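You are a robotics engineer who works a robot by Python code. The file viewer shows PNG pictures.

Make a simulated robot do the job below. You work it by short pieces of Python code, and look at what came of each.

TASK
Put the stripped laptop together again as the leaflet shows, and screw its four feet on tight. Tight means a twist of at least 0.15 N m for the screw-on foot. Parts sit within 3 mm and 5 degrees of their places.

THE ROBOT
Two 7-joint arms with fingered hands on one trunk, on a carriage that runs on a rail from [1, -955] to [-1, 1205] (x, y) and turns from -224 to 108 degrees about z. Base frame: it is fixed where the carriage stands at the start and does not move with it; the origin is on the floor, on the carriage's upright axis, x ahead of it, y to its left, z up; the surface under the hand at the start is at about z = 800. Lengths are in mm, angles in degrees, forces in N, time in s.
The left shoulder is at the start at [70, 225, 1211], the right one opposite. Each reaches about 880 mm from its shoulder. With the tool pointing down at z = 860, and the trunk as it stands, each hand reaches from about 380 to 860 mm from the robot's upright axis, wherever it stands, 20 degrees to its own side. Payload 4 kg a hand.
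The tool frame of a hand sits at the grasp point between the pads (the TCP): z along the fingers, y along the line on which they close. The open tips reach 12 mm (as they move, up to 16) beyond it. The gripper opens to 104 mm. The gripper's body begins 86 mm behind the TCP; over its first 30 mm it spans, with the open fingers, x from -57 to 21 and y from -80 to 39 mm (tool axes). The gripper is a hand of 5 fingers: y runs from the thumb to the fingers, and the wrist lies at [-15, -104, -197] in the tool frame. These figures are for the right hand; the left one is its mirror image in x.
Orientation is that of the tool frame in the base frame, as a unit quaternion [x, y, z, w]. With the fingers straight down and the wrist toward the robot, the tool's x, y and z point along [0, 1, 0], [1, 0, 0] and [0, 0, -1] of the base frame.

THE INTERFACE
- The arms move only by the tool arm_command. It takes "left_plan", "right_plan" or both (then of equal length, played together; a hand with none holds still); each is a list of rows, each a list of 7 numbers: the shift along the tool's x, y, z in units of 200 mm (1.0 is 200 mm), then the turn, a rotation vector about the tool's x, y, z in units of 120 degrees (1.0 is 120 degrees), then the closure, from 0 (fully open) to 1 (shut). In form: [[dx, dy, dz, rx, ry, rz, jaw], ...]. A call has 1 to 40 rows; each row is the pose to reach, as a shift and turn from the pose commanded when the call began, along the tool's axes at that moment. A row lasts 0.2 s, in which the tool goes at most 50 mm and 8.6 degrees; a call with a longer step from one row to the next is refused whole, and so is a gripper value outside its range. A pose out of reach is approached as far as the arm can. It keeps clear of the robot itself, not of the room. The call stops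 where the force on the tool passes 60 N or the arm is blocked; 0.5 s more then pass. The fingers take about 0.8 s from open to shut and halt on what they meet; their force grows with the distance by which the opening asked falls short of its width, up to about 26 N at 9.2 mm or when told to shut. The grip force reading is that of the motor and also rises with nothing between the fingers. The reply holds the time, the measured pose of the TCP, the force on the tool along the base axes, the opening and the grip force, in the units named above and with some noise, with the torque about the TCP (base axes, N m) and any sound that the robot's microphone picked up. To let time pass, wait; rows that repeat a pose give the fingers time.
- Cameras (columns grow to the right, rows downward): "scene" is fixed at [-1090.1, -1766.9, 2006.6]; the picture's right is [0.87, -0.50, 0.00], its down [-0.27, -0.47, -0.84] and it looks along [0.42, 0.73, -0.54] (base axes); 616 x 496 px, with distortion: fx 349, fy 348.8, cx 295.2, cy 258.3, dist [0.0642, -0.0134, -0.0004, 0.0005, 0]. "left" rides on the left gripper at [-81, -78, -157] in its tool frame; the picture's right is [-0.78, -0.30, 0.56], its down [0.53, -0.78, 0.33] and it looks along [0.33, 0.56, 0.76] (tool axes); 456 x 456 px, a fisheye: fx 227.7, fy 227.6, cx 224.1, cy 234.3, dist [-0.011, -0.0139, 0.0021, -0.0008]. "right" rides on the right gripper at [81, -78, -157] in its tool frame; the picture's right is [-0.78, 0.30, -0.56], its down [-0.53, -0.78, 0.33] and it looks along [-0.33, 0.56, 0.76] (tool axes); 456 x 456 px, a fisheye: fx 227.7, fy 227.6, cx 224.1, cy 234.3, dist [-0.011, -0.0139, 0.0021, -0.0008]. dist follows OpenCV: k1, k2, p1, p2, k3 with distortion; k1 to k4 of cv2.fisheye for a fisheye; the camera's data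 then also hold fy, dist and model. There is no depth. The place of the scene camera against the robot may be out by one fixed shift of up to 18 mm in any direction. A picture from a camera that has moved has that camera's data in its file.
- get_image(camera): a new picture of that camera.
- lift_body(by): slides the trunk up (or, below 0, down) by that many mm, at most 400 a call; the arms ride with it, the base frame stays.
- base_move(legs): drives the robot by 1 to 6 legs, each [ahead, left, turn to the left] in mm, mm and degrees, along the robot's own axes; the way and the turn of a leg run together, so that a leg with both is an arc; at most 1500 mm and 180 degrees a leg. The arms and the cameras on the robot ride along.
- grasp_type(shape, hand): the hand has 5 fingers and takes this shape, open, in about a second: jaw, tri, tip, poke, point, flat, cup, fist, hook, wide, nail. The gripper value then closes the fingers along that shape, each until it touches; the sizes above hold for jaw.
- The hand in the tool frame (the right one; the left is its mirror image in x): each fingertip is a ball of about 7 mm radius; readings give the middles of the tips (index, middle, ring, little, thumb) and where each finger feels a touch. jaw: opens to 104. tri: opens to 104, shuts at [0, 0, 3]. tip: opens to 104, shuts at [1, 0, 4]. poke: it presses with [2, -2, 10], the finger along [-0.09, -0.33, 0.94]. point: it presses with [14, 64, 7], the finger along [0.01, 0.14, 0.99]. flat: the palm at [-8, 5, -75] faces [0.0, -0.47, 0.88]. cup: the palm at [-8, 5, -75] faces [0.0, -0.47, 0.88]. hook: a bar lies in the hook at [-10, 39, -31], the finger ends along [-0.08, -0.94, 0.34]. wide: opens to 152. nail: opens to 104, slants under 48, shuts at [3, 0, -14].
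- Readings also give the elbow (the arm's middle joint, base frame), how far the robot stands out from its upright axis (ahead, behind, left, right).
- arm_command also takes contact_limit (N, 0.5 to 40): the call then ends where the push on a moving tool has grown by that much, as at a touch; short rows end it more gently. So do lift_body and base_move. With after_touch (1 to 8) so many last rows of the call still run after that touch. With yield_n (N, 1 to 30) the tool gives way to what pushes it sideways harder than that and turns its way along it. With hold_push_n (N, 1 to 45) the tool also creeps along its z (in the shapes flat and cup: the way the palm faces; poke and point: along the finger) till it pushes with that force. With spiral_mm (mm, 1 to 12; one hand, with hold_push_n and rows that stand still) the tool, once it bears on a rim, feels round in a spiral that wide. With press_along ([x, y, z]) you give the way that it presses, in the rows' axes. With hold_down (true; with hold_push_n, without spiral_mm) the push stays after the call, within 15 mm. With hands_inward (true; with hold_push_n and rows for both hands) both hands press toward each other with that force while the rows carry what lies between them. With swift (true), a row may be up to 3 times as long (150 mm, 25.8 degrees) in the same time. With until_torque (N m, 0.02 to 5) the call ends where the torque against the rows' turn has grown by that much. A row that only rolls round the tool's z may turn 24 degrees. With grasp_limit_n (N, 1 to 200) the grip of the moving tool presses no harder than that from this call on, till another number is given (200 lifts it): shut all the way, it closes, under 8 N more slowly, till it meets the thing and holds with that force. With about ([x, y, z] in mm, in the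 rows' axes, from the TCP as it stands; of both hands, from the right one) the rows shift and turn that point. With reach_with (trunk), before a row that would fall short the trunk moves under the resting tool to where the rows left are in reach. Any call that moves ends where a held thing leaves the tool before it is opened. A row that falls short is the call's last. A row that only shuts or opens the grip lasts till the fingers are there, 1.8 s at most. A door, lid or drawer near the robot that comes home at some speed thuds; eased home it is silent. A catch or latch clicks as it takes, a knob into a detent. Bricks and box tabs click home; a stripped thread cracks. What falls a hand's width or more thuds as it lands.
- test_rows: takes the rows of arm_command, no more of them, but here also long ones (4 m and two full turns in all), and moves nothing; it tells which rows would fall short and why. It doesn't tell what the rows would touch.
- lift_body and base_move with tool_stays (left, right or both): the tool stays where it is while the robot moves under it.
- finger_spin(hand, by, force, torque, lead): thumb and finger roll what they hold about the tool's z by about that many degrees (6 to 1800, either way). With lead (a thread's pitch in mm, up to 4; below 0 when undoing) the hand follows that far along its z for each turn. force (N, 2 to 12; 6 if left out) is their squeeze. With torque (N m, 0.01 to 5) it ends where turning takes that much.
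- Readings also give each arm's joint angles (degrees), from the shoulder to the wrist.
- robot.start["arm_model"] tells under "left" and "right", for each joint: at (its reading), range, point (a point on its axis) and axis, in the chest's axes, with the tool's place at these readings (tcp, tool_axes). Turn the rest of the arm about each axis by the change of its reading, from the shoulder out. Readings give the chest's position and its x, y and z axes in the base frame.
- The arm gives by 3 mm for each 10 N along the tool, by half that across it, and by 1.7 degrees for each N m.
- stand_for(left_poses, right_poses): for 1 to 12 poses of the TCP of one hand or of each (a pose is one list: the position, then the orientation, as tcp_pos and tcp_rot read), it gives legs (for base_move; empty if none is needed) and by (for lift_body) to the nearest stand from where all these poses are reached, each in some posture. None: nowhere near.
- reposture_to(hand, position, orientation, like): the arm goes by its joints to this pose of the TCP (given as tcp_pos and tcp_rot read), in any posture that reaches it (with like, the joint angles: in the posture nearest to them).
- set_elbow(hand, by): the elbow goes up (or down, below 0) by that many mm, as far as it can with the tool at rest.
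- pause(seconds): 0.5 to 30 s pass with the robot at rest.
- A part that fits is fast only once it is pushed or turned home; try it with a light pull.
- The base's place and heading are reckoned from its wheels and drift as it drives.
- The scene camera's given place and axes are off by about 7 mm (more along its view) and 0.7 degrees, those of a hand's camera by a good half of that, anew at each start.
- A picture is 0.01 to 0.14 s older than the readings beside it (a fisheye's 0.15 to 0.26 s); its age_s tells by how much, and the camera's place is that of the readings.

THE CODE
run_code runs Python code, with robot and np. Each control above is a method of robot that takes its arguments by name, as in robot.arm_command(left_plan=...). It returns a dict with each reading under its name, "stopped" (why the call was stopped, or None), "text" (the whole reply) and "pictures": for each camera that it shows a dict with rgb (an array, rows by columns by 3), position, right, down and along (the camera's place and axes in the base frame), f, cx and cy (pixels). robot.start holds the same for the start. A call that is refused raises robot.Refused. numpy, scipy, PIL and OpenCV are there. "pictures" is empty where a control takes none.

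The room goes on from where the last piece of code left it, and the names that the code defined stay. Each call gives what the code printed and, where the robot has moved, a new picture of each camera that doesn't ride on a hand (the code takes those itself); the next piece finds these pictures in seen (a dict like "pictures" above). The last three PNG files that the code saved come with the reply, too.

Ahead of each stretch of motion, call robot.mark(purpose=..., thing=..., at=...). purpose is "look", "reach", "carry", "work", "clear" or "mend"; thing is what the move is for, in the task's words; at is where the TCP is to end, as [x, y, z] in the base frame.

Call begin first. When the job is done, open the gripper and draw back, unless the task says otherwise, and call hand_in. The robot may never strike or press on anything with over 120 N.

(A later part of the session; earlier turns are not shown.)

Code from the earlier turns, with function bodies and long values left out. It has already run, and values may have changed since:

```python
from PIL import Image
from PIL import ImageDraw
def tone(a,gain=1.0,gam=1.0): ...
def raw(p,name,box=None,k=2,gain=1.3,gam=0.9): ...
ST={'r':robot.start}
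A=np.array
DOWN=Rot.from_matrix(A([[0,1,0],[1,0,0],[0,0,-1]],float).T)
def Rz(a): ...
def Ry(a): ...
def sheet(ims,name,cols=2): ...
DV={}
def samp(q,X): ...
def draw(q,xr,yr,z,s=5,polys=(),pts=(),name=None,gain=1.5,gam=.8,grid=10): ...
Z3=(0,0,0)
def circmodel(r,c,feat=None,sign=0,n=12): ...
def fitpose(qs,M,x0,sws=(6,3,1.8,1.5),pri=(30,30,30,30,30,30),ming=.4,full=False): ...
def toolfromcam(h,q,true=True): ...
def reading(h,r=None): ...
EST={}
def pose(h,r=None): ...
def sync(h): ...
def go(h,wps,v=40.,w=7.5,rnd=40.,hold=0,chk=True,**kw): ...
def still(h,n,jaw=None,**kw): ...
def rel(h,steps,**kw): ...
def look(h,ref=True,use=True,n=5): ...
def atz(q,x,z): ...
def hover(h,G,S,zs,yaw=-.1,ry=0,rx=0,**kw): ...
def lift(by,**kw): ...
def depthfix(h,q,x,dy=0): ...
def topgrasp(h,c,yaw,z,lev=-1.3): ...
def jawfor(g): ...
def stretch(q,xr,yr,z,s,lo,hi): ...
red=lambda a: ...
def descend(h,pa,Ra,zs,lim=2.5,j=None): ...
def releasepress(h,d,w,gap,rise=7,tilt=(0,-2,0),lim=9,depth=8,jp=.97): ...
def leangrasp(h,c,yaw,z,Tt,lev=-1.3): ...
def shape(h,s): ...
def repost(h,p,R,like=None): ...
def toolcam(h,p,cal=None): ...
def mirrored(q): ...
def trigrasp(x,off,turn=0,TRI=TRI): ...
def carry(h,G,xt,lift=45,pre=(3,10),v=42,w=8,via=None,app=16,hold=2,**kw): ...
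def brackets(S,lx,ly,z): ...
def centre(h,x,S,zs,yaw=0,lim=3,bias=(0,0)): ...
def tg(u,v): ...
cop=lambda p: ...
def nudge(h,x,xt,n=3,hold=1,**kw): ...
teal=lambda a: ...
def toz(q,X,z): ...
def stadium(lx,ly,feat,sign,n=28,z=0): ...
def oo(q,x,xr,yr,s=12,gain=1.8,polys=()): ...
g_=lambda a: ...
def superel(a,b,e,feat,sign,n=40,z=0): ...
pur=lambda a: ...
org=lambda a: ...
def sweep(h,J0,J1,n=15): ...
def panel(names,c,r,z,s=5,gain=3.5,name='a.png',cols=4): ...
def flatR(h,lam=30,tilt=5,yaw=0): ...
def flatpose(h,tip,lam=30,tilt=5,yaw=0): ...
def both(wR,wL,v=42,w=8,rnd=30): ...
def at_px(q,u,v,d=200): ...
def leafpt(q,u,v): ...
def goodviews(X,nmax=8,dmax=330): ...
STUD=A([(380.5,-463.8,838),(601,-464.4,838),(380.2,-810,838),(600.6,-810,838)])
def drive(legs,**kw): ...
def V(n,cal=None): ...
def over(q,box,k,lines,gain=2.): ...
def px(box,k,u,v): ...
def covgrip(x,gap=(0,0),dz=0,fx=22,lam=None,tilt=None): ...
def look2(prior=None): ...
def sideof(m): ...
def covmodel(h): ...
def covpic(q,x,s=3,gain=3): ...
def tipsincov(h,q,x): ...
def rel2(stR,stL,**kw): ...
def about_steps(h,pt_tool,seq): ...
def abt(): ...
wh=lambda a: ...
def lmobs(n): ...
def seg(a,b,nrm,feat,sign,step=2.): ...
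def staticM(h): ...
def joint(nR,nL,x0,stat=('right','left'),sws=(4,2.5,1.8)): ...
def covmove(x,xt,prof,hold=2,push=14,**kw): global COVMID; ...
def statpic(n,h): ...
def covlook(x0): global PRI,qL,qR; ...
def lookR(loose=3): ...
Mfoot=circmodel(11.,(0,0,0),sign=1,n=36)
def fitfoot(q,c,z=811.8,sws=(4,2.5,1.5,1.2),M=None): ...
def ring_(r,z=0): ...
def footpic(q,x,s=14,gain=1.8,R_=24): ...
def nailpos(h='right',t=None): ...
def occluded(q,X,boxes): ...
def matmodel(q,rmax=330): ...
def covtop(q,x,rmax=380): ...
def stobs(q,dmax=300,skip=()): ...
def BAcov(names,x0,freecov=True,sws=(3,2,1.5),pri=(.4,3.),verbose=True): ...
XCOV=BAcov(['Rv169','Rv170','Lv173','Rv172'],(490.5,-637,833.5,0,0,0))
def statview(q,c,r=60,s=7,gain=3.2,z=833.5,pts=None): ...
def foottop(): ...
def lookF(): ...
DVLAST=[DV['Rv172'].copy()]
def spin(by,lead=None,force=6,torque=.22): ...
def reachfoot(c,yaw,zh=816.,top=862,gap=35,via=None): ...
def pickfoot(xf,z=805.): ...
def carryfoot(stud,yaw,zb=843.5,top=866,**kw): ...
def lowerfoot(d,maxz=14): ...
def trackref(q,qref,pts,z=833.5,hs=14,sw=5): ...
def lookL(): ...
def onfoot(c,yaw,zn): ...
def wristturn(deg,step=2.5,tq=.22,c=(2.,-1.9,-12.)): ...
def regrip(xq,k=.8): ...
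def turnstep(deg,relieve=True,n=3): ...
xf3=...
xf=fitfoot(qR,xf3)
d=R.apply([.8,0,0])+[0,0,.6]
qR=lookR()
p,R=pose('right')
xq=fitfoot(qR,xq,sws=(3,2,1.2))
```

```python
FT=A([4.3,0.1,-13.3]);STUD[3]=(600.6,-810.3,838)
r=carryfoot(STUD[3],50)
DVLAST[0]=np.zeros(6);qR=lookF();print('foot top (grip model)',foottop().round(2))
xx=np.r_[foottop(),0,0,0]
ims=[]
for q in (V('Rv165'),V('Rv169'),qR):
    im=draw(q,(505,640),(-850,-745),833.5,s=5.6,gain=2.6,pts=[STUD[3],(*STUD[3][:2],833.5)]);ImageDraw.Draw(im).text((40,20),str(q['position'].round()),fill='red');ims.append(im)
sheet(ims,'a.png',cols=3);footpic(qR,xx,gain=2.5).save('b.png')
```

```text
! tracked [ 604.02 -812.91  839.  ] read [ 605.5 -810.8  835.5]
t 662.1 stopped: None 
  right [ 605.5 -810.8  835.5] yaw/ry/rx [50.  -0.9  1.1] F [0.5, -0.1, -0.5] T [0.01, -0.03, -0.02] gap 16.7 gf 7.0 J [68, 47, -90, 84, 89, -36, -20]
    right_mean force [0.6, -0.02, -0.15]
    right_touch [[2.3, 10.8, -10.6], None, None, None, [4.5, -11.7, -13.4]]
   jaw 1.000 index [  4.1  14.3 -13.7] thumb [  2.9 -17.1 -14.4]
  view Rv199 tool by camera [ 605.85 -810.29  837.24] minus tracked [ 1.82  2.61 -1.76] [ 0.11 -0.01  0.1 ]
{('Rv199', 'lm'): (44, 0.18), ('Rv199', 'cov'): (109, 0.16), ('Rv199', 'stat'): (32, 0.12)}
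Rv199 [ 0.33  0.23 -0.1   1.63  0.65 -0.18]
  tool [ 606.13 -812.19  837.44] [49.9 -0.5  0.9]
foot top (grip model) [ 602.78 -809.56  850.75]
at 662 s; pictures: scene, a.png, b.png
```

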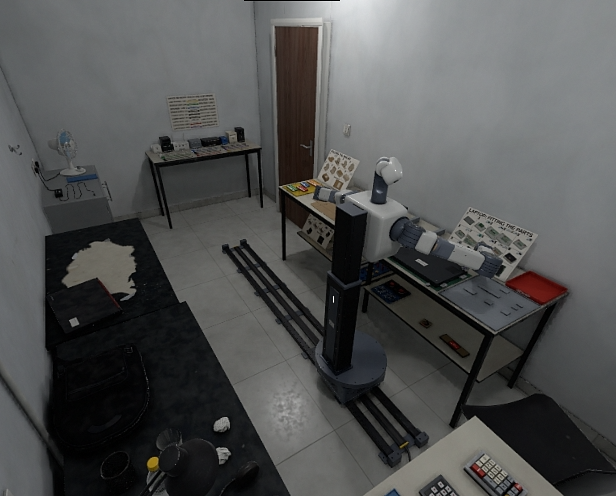

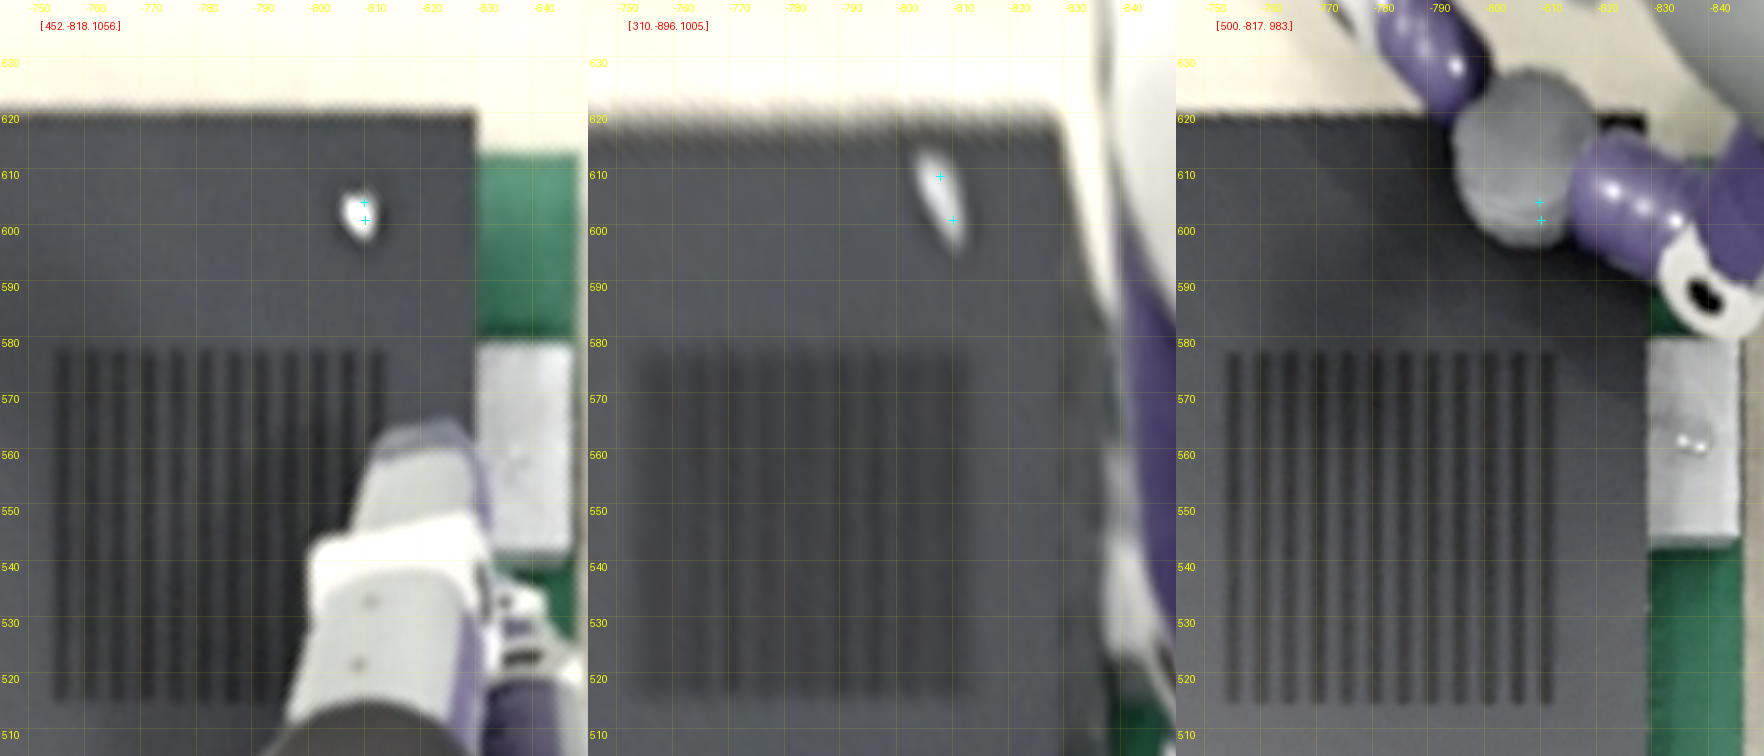

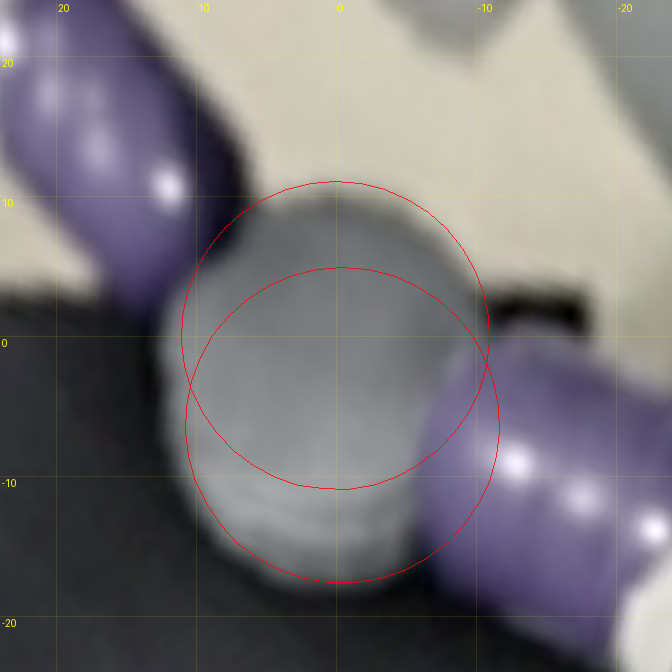

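```python
qref=qR
r=lowerfoot((-1.2,0),maxz=11)
r=still('right',4,hold_push_n=3)
qR=lookF();mk=trackref(qR,qref,[(572,-805)],hs=12,sw=2);print('foot top (grip model)',foottop().round(2),'marks',mk)
xx=np.r_[600.4+mk[0][0],-808.4+mk[0][1],845.3,0,0,0]
sheet([footpic(qR,xx,gain=2.5),raw(qR,None,box=(185,240,265,320),k=8,gain=2)],'a.png')
```

```text
t 663.8 stopped: stopped in row 6 (right hand): the force on the tool changed by as much as was asked; the commanded pose now lies on the row's line, as far along as the tool got 
  right [ 604.3 -810.9  830.2] yaw/ry/rx [50.1 -0.9  1.2] F [0.2, -1.0, 0.5] T [0.04, -0.01, 0.05] gap 16.8 gf 6.6 J [68, 47, -90, 83, 89, -36, -20]
    right_touch [[2.4, 10.1, -10.1], None, None, None, [3.6, -11.7, -12.2]]
   jaw 1.000 index [  4.1  14.3 -13.7] thumb [  3.2 -18.3 -15.6]
moved [-1.2 -0.1 -5.3]
t 664.7 stopped: None 
  right [ 604.3 -810.7  829.9] yaw/ry/rx [50.  -1.   1.4] F [0.5, -3.4, 3.3] T [0.05, 0.05, 0.03] gap 16.9 gf 6.9 J [67, 47, -89, 83, 89, -35, -20]
    right_mean force [-0.4, -2.9, 1.45]
    right_touch [[1.9, 9.9, -10.6], None, None, None, [3.4, -12.5, -12.6]]
   jaw 1.000 index [  4.1  14.6 -13.9] thumb [  3.2 -18.3 -15.6]
  view Rv200 tool by camera [ 605.02 -810.3   830.19] minus tracked [0.36 0.2  0.15] [-0.08 -0.02 -0.03]
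{('Rv200', 'lm'): (48, 0.21), ('Rv200', 'cov'): (108, 0.11), ('Rv200', 'stat'): (28, 0.01)}
Rv200 [ 0.25  0.25 -0.05  1.97  0.43 -0.79]
  tool [ 605.24 -811.97  831.15] [49.9 -0.7  1. ]
foot top (grip model) [ 601.86 -809.36  844.46] marks [[-0.23 -0.01  0.96]]
at 665 s; pictures: scene, a.png
```

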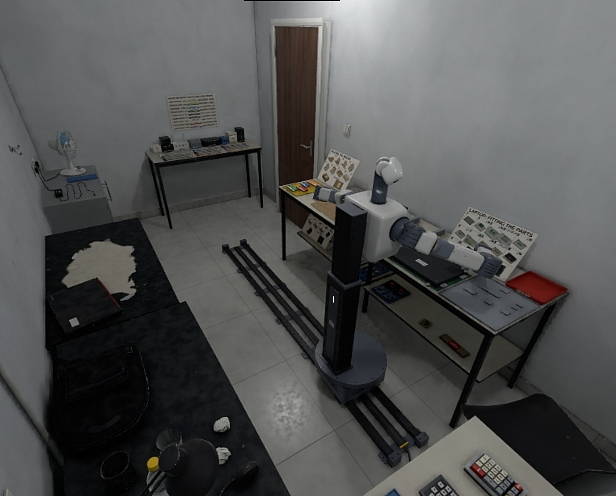

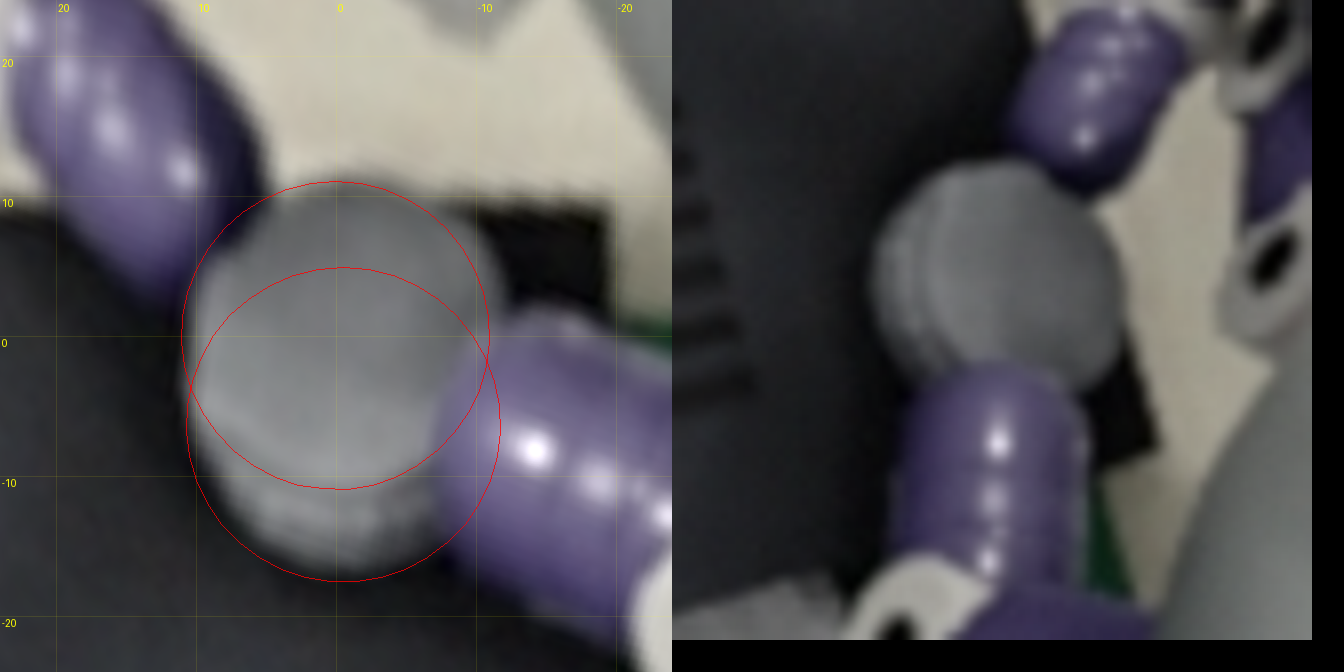

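```python
robot.mark(purpose='work',thing='foot',at=[float(v) for v in pose('right')[0]+[0,0,-3]])
r=spin(415,lead=.7,force=8,torque=None)
qR=lookF();xq=fitfoot(qR,xx,z=844.3,sws=(2,1.2));p,R=pose('right');print('foot in tool',R.inv().apply(xq[:3]-p).round(2))
sheet([footpic(qR,xx,gain=2.5),raw(qR,None,box=(185,240,265,320),k=8,gain=2)],'a.png')
```

```text
t 691.0 stopped: None ['fingers rolled: 413.0', 'strokes: 13']
  right [ 604.8 -809.6  828.3] yaw/ry/rx [50.1 -1.   1.1] F [-1.2, -0.4, 0.9] T [0.04, -0.01, 0.0] gap 24.5 gf 0.0 J [67, 46, -90, 83, 89, -35, -20]
    right_touch [None, None, None, None, [-1.2, -12.8, -12.7]]
[[9.9, 18.5, -14.2], [-8.7, -3.5, -51.3], [-24.6, -5.7, -58.4], [-36.1, -7.5, -64.7], [-3.3, -19.9, -14.7]]
  view Rv201 tool by camera [ 603.78 -808.46  828.4 ] minus tracked [-0.51  0.57  0.05] [ 0.03  0.1  -0.03]
{('Rv201', 'lm'): (46, 0.16), ('Rv201', 'cov'): (106, 0.14), ('Rv201', 'stat'): (29, 0.01)}
Rv201 [ 0.3   0.18 -0.05  2.78  0.91  0.09]
  tool [ 605.27 -810.8   829.06] [49.9 -0.6  1. ]
fit [ 600.47 -809.28  844.3    -0.     -0.      0.  ] n 29 med 0.18 inl 0.83
foot in tool [  4.71  -1.63 -15.26]
at 691 s; pictures: scene, a.png
```

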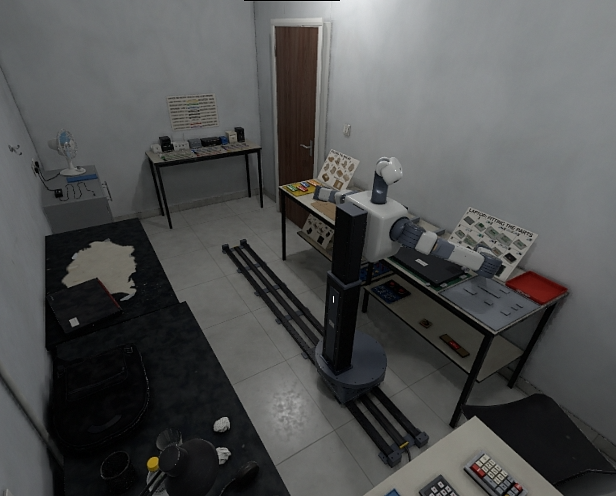

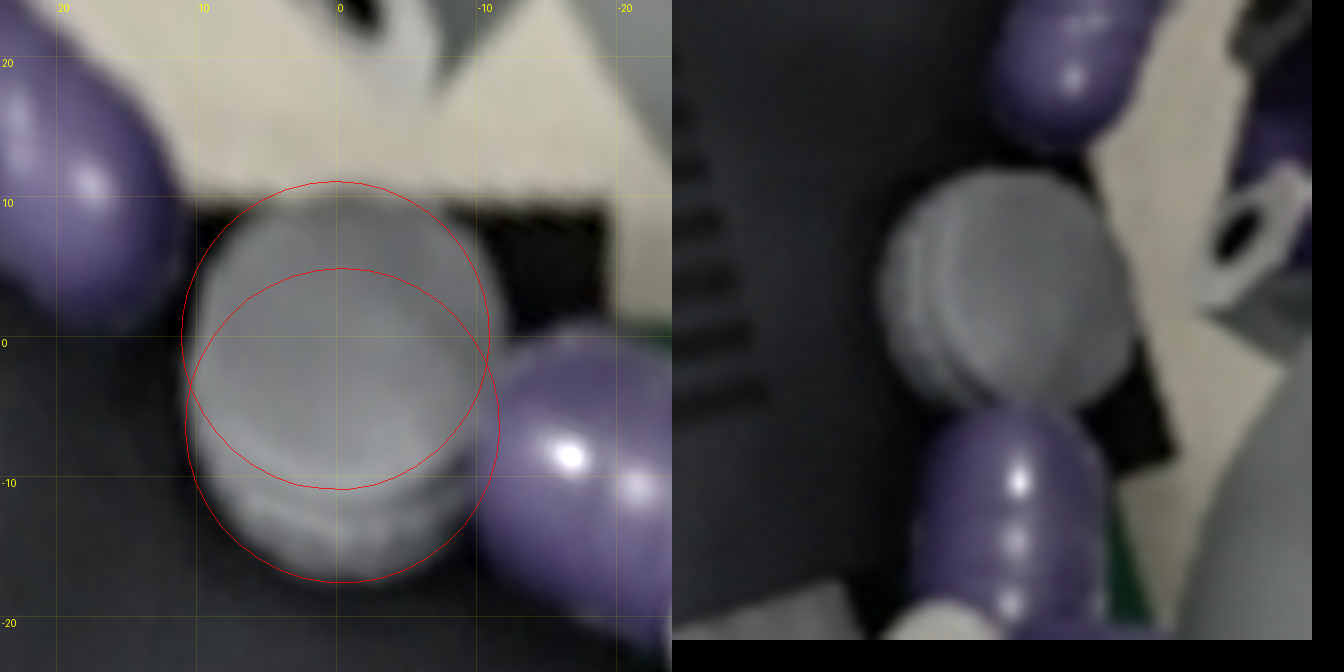

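```python
p,R=pose('right');d=R.apply([1.6,-.4,0]);d[2]=.2
r=rel('right',[(d,Z3,None)])
r=spin(1200,lead=.35,force=8,torque=.1)
print(r['text'][-200:])
qR=lookF();xq=fitfoot(qR,xx,z=842.3,sws=(2,1.2));p,R=pose('right');print('foot in tool',R.inv().apply(xq[:3]-p).round(2))
xx[2]=842.3
sheet([footpic(qR,xx,gain=2.5),raw(qR,None,box=(185,240,265,320),k=8,gain=2)],'a.png')
```

```text
t 691.6 stopped: None 
  right [ 604.2 -810.2  826.5] yaw/ry/rx [50.1 -1.   1.1] F [-0.2, 0.1, 1.1] T [0.02, 0.0, 0.05] gap 25.7 gf 0.0 J [67, 46, -90, 83, 89, -35, -20]
    right_touch [None, None, None, None, [2.0, -14.3, -14.0]]
   jaw 0.759 index [  2.   20.2 -13.9] thumb [  2.  -21.1 -14.5]
t 766.0 stopped: the twist at the wrist rose to the torque asked for ['fingers rolled: 880.0', 'strokes: 27', 'stopped: the twist at the wrist rose to the torque asked for']
  right [ 602.  -808.3  825.2] yaw/ry/rx [87.4 -1.1  1. ] F [-0.5, -1.6, 1.2] T [0.07, 0.0, -0.02] gap 27.6 gf 0.0 J [62, 37, -75, 64, 108, -63, -76]
    right_mean force [-0.04, -0.16, 2.08]
    right_touch [[5.8, 17.3, -7.0], None, None, None, None]
[[1.9, 21.3, -13.9], [-8.5, -1.7, -58.9], [-25.2, -5.7, -65.3], [-36.2, -6.2, -70.0], [2.0, -21.1, -14.5]]
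-0.1, -612.9, 1219.0]
chest axes: [[0.9999, -0.0116, 0.0003], [0.0116, 0.9999, 0.0], [-0.0003, 0.0, 1.0]]
fingers rolled: 880.0
strokes: 27
stopped: the twist at the wrist rose to the torque asked for
  view Rv202 tool by camera [ 602.63 -809.2   826.32] minus tracked [ 0.32 -0.45  0.56] [-0.01  0.08 -0.01]
{('Rv202', 'lm'): (16, 0.39), ('Rv202', 'cov'): (171, 0.13), ('Rv202', 'stat'): (52, 0.11)}
Rv202 [-0.28  0.45 -0.23  1.87  1.89 -0.81]
  tool [ 603.19 -810.3   826.65] [87.5 -0.3  1.1]
fit [ 601.23 -809.79  842.3    -0.     -0.      0.  ] n 36 med 0.15 inl 0.89
foot in tool [  1.9    0.71 -15.65]
at 766 s; pictures: scene, a.png
```

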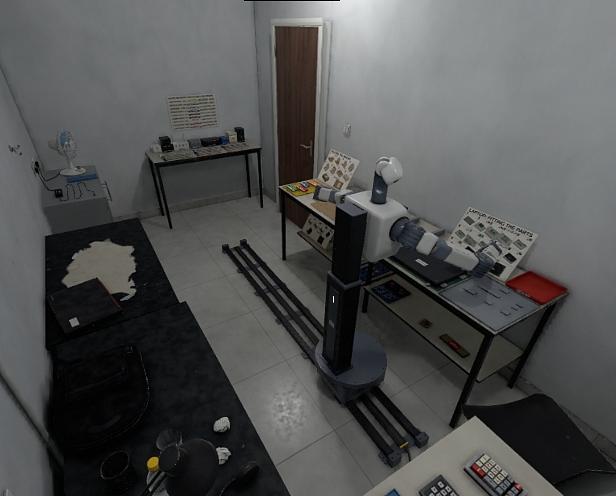

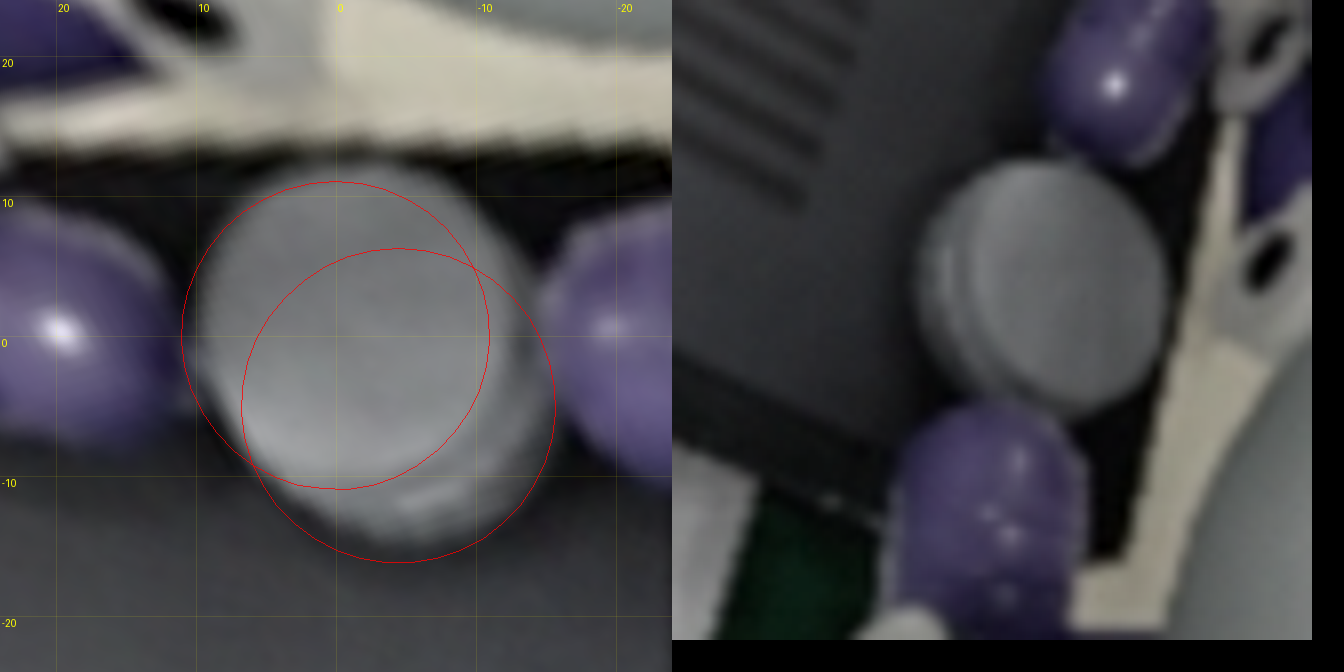

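```python
p,R=pose('right')
r=rel('right',[(R.apply([0,.8,0])*[1,1,0]+[0,0,.7],Z3,1.)],grasp_limit_n=14)
if r['right_grasp_force']<10: r=still('right',2)
tc=r['right_touch'];c=(A(tc[0])+A(tc[4]))/2;print(c)
r=wristturn(20,step=2.5,tq=.2,c=c)
```

```text
t 766.7 stopped: None 
  right [ 601.5 -808.9  826.5] yaw/ry/rx [87.4 -1.1  1. ] F [0.9, 1.7, 0.9] T [-0.01, -0.02, 0.01] gap 21.1 gf 9.2 J [62, 37, -75, 64, 108, -63, -75]
    right_touch [[3.3, 11.4, -11.1], None, None, None, [2.0, -12.8, -12.8]]
   jaw 1.000 index [  3.1  15.5 -12.5] thumb [  1.4 -19.2 -14.5]
t 767.6 stopped: None 
  right [ 601.7 -809.4  826.7] yaw/ry/rx [87.4 -1.1  0.9] F [-2.3, 0.0, 0.9] T [-0.03, -0.02, 0.03] gap 17.6 gf 9.6 J [62, 37, -75, 64, 108, -63, -75]
    right_mean force [-0.71, 0.19, 0.89]
    right_touch [[-0.4, 11.4, -9.9], None, None, None, [3.1, -12.6, -11.1]]
   jaw 1.000 index [  3.3  15.9 -13.9] thumb [  2.4 -17.8 -14.9]
[  1.35  -0.6  -10.5 ]
t 770.1 stopped: None 
  right [ 603.6 -809.9  828. ] yaw/ry/rx [67.2 -0.8  1.2] F [1.7, -3.1, 0.3] T [0.01, 0.01, 0.13] gap 17.3 gf 14.5 J [61, 43, -76, 75, 100, -49, -50]
    right_touch [[3.0, 11.4, -8.8], None, None, None, [1.6, -11.6, -9.2]]
   jaw 1.000 index [  2.6  15.8 -13.4] thumb [  0.  -16.6 -14.4]
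at 770 s; pictures: scene
```

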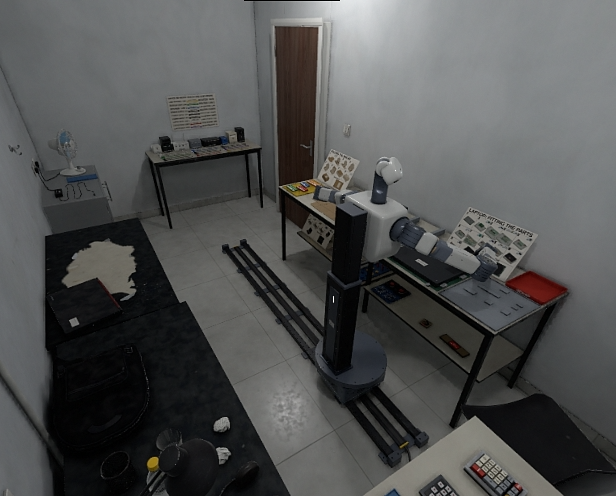

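```python
def twist():
    r=ST['r'];tc=r['right_touch'];p,R=reading('right')
    if not(tc and tc[0] and tc[4]): return None
    c=R.apply((A(tc[0])+A(tc[4]))/2)/1000;return r['right_torque'][2]-np.cross(c,A(r['right_wrist_force']))[2]
def tighten(goal=.24,minyaw=15):
    while True:
        t=twist();yaw=(reading('right')[1]*DOWN.inv()).as_euler('zyx',degrees=True)[0]
        if t is None or t>=goal or yaw<minyaw or ST['r']['right_finger_gap']<13 or 'sound' in ST['r']['text'] or 'crack' in ST['r']['text']: print('end',t,yaw);return t
        turnstep(float(np.clip((goal+.02-t)/.013,4,10)))
t=tighten()
```

```text
t 771.0 stopped: None 
  right [ 603.4 -810.4  828.2] yaw/ry/rx [57.6 -1.   1.1] F [2.6, -1.3, -0.1] T [-0.02, 0.04, 0.1] gap 16.9 gf 13.8 J [62, 45, -80, 80, 93, -42, -34]
    right_touch [[3.6, 10.9, -8.4], None, None, None, [-1.1, -11.2, -8.5]]
   jaw 1.000 index [  2.6  15.8 -13.4] thumb [  1.  -17.  -14.6]
   twist about the foot 0.099
t 771.9 stopped: None 
  right [ 601.8 -808.8  828.6] yaw/ry/rx [47.8 -0.8  1.2] F [-1.4, 1.1, 1.1] T [-0.02, -0.01, 0.14] gap 16.6 gf 14.1 J [62, 47, -82, 84, 82, -38, -15]
    right_touch [[-0.4, 11.1, -9.0], None, None, None, [0.4, -11.4, -10.1]]
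   jaw 1.000 index [  2.6  15.8 -13.4] thumb [  3.1 -17.  -15. ]
   twist about the foot 0.141
t 772.9 stopped: None 
  right [ 602.  -809.2  828.7] yaw/ry/rx [38.4 -1.2  1.1] F [0.0, -0.1, 1.9] T [-0.01, 0.04, 0.22] gap 16.7 gf 13.7 J [62, 48, -83, 88, 69, -38, 4]
    right_touch [[-1.2, 10.6, -8.1], None, None, None, [2.6, -12.2, -10.3]]
   jaw 1.000 index [  2.6  15.8 -13.4] thumb [  3.1 -17.  -15. ]
   twist about the foot 0.220
t 773.7 stopped: None 
  right [ 601.6 -809.   828.7] yaw/ry/rx [34.5 -0.9  1.2] F [-1.1, 0.8, 3.5] T [0.01, 0.0, 0.2] gap 17.1 gf 13.8 J [62, 48, -84, 90, 64, -38, 12]
    right_touch [[-1.7, 10.9, -7.8], None, None, None, [4.8, -11.7, -8.5]]
   jaw 1.000 index [  2.6  15.8 -13.4] thumb [  3.1 -17.  -15. ]
   twist about the foot 0.200
t 774.7 stopped: None 
  right [ 601.3 -808.8  828.8] yaw/ry/rx [30.  -1.1  1.2] F [1.2, -0.5, 1.4] T [0.04, 0.01, 0.25] gap 17.2 gf 14.0 J [61, 48, -83, 91, 57, -39, 21]
    right_touch [[-0.9, 11.6, -7.8], None, None, None, [3.1, -12.1, -9.5]]
   jaw 1.000 index [  2.6  15.8 -13.4] thumb [  2.2 -16.5 -14.9]
   twist about the foot 0.250
end 0.25030635576672156 30.01023002814283
at 775 s; pictures: scene
```

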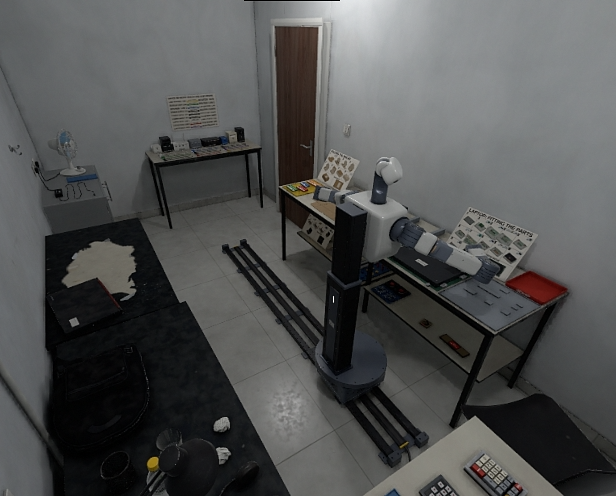

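```python
xf4=fitpose([V(n) for n in ('Rv73','Rv72','Rv86','Rv85','Rv115','Rv133','Rv169','Rv170')],circmodel(11.,(0,0,0),sign=0,n=36),(347,-786,810,0,0,0),pri=(5,5,5,.01,6,6),sws=(4,3,2,1.2))
ims=[footpic(V(n),xf4,s=8,R_=26) for n in ('Rv73','Rv86','Rv115','Rv133','Rv169','Rv170')]
sheet(ims,'a.png',cols=3)
# own camera in tool axes: picture laid on planes x=const
def toolview(n,x,s=7):
    q=V(n);p,R=toolfromcam('right',q)
    ys=np.arange(-70,80,1/s);zs=np.arange(-95,15,1/s)
    X=np.stack([np.full((len(zs),len(ys)),float(x)),np.tile(ys,(len(zs),1)),np.tile(zs[:,None],(1,len(ys)))],-1)
    W=p+R.apply(X.reshape(-1,3)).reshape(X.shape);im=Image.fromarray(tone(samp(q,W),1.8,.8));d=ImageDraw.Draw(im,'RGBA')
    for y in range(-70,80,10): d.line([((y+70)*s,0),((y+70)*s,im.height)],fill=(255,255,0,50));d.text(((y+70)*s+2,2),str(y),fill='yellow')
    for z in range(-90,15,10): d.line([(0,(z+95)*s),(im.width,(z+95)*s)],fill=(255,255,0,50));d.text((2,(z+95)*s+1),str(z),fill='yellow')
    return im
sheet([toolview('Rv179',-2,6),toolview('Rv179',10,6)],'b.png',cols=2)
```

```text
fit [ 342.54 -789.79  810.83    0.     -5.7    -5.67] n 288 med 0.34 inl 0.69
at 775 s; pictures: a.png, b.png
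```

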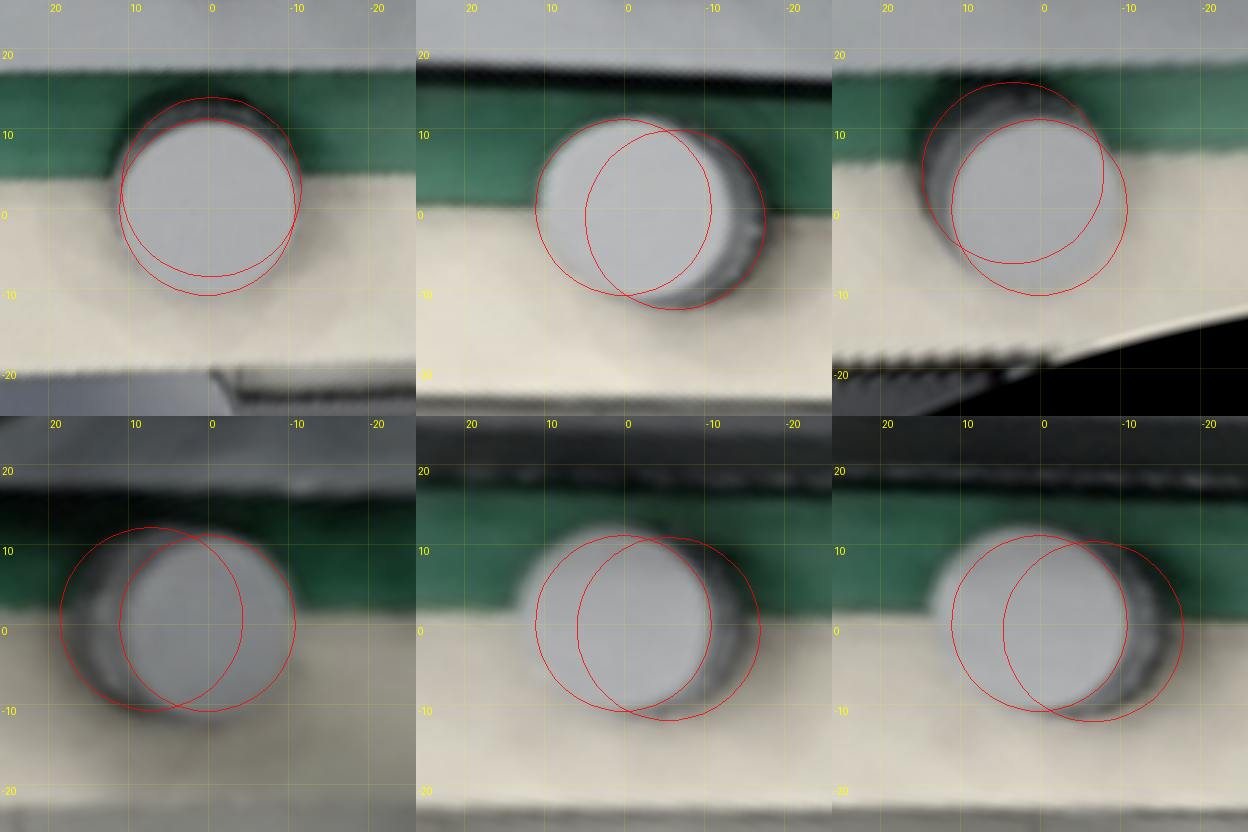

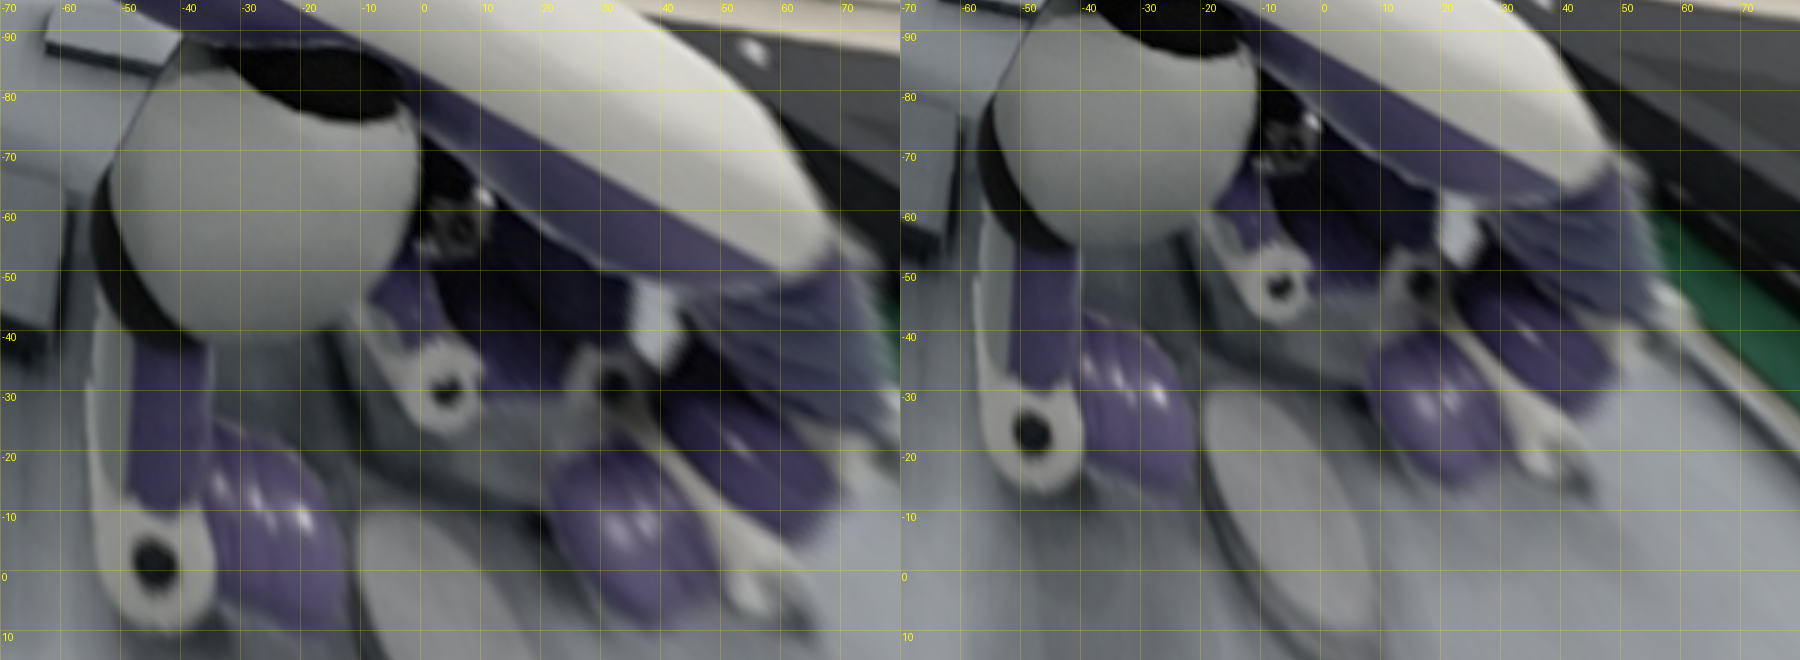

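```python
sync('right');p,R=pose('right')
robot.mark(purpose='clear',thing='foot',at=[float(v) for v in p+[0,0,25]])
r=rel('right',[(Z3,Z3,jawfor(29))]);sync('right');p,R=pose('right')
TP=A([1.,0,12.])      # lowest point between the tips in the shape tip
R4=Ry(-4)*Rz(90)*DOWN
p4=A([343,-789.5,801.])-R4.apply(TP)
robot.mark(purpose='reach',thing='foot',at=[float(v) for v in p4])
r=go('right',[(p+[-5,0,32],R),(p4+[18,0,45],R4,.4),(p4+[-2,0,36],R4,.2)],v=40,w=8,rnd=20,hold=0)
r=shape('right','tip')
qR=lookF()
raw(qR,'a.png',k=2,gain=1.8)
```

```text
t 776.0 stopped: None 
  right [ 601.4 -809.   826.5] yaw/ry/rx [29.8 -1.   1.1] F [0.1, -0.6, -0.4] T [0.03, -0.04, -0.01] gap 30.5 gf 0.0 J [61, 48, -82, 91, 57, -40, 22]
    right_mean force [0.08, -0.08, 0.89]
   jaw 0.718 index [  2.1  22.4 -14.1] thumb [  2.  -22.9 -14.9]
t 778.7 stopped: None 
  right [ 342.1 -789.4  849. ] yaw/ry/rx [89.5 -4.1 -0. ] F [0.1, -0.1, 0.1] T [-0.02, 0.02, -0.01] gap 80.9 gf 0.0 J [61, 70, -93, 128, 84, -40, -41]
   jaw 0.200 index [ 0.1 49.   3. ] thumb [  1.8 -50.2   2.9]
t 779.6 stopped: None 
  right [ 342.  -789.5  849. ] yaw/ry/rx [89.5 -4.1 -0. ] F [0.5, 1.1, -0.2] T [-0.01, 0.0, 0.0] gap 95.9 gf 0.0 J [60, 70, -93, 128, 84, -40, -41]
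[[0.8, 55.4, 2.3], [-8.6, -3.5, -47.3], [-24.7, -6.5, -55.9], [-36.5, -8.2, -62.2], [0.1, -59.2, 2.3]]
  view Rv203 tool by camera [ 342.4  -789.51  850.12] minus tracked [ 1.24 -0.01  1.08] [-0.04 -0.07 -0.49]
{('Rv203', 'cov'): (54, 0.24), ('Rv203', 'stat'): (117, 0.11)}
Rv203 [-0.61  0.08 -0.2   1.91  0.42 -5.4 ]
  tool [ 340.77 -790.71  855.17] [89.8 -3.7  0.4]
at 780 s; pictures: scene, a.png
```

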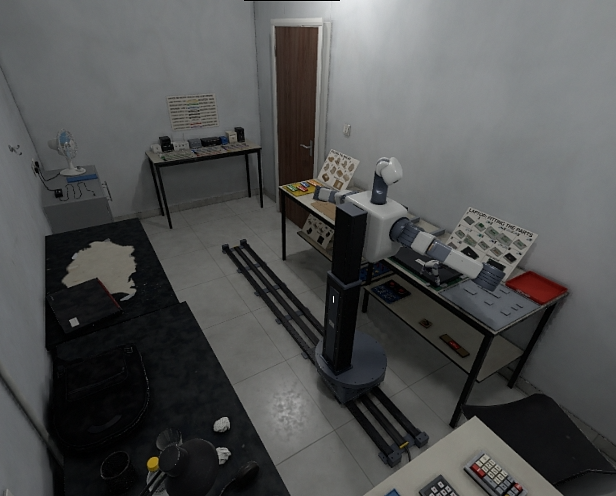

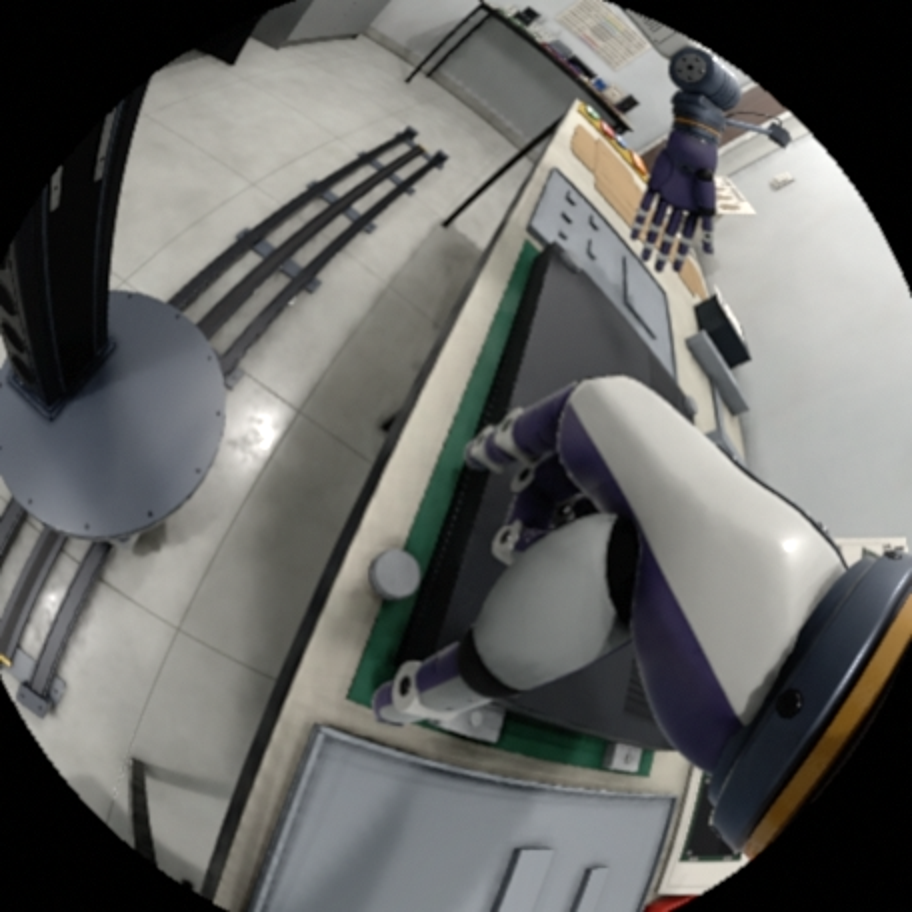

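```python
nm=qR['name'];DV[nm]=np.zeros(6);BAcov([nm],XCOV,freecov=False,pri=(.15,1.));qR=dict(V(nm),name=nm);EST['right']=toolfromcam('right',qR);print(EST['right'][0])
M4=circmodel(11.,(0,0,0),sign=0,n=36)
xq=fitpose([qR],M4,(342.8,-789.5,810.3,0,-4,0),pri=(8,8,.01,.01,.01,.01),sws=(4,2.5,1.5,1.2))
statview(qR,(370,-810),r=70,s=6,gain=1.8,z=801).save('b.png')
p4=A([xq[0]+.6,xq[1],801.])-R4.apply(TP);print(p4)
r=go('right',[(p4+[-1,0,19],R4,.66)],v=10,hold=3,grasp_limit_n=6)
DVLAST[0]=DV[nm].copy()
def lookF(pri=(.15,1.)):
    q=look('right',ref=False,use=False);nm=q['name'];DV[nm]=DVLAST[0].copy();BAcov([nm],XCOV,freecov=False,pri=pri);DVLAST[0]=DV[nm].copy()
    q=dict(V(nm),name=nm);q['tool']=toolfromcam('right',q);EST['right']=q['tool'];print('  tool',q['tool'][0].round(2),np.round((q['tool'][1]*DOWN.inv()).as_euler('zyx',degrees=True),1));return q
qR=lookF();xq=fitpose([qR],M4,xq,pri=(8,8,.01,.01,.01,.01),sws=(4,2.5,1.5,1.2));p,R=pose('right');print('foot in tool',R.inv().apply(xq[:3]-p).round(2),r['right_fingertips'])
sheet([footpic(qR,xq),raw(qR,None,box=(150,200,300,350),k=4,gain=1.8)],'a.png')
```

```text
{('Rv203', 'cov'): (53, 0.41), ('Rv203', 'stat'): (118, 0.16)}
Rv203 [-0.3  -0.01 -0.06  1.02  0.15 -3.15]
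[ 341.56 -790.23  853.15]
fit [ 343.89 -788.65  810.3    -0.     -4.      0.  ] n 36 med 0.20 inl 0.78
[ 344.65 -788.65  813.04]
   ! tracked [ 343.65 -788.65  832.04] read [ 345.  -788.   827.8]
t 784.3 stopped: None 
  right [ 345.  -788.   827.8] yaw/ry/rx [90.1 -3.9 -0.3] F [0.0, -0.4, -0.1] T [0.0, -0.01, 0.01] gap 33.4 gf 0.1 J [59, 68, -94, 125, 82, -39, -43]
    right_mean force [-0.03, 0.1, -0.13]
   jaw 0.660 index [ 1.1 21.9  4.4] thumb [  1.  -23.9   3.7]
  view Rv204 tool by camera [ 344.63 -787.94  828.19] minus tracked [ 0.98  0.71 -3.85] [-0.39  0.09  0.06]
{('Rv204', 'cov'): (52, 0.39), ('Rv204', 'stat'): (125, 0.09)}
Rv204 [-0.23 -0.07  0.01  0.84  0.21 -3.39]
  tool [ 343.88 -789.02  831.37] [90.2 -3.9 -0.2]
fit [ 344.05 -788.16  810.3    -0.     -4.      0.  ] n 36 med 0.32 inl 0.61
foot in tool [ 1.26  0.93 21.03] [[1.1, 21.9, 4.4], [-9.4, -3.6, -48.2], [-24.7, -6.5, -55.9], [-36.5, -8.2, -62.2], [1.0, -23.9, 3.7]]
at 784 s; pictures: scene, b.png, a.png
```

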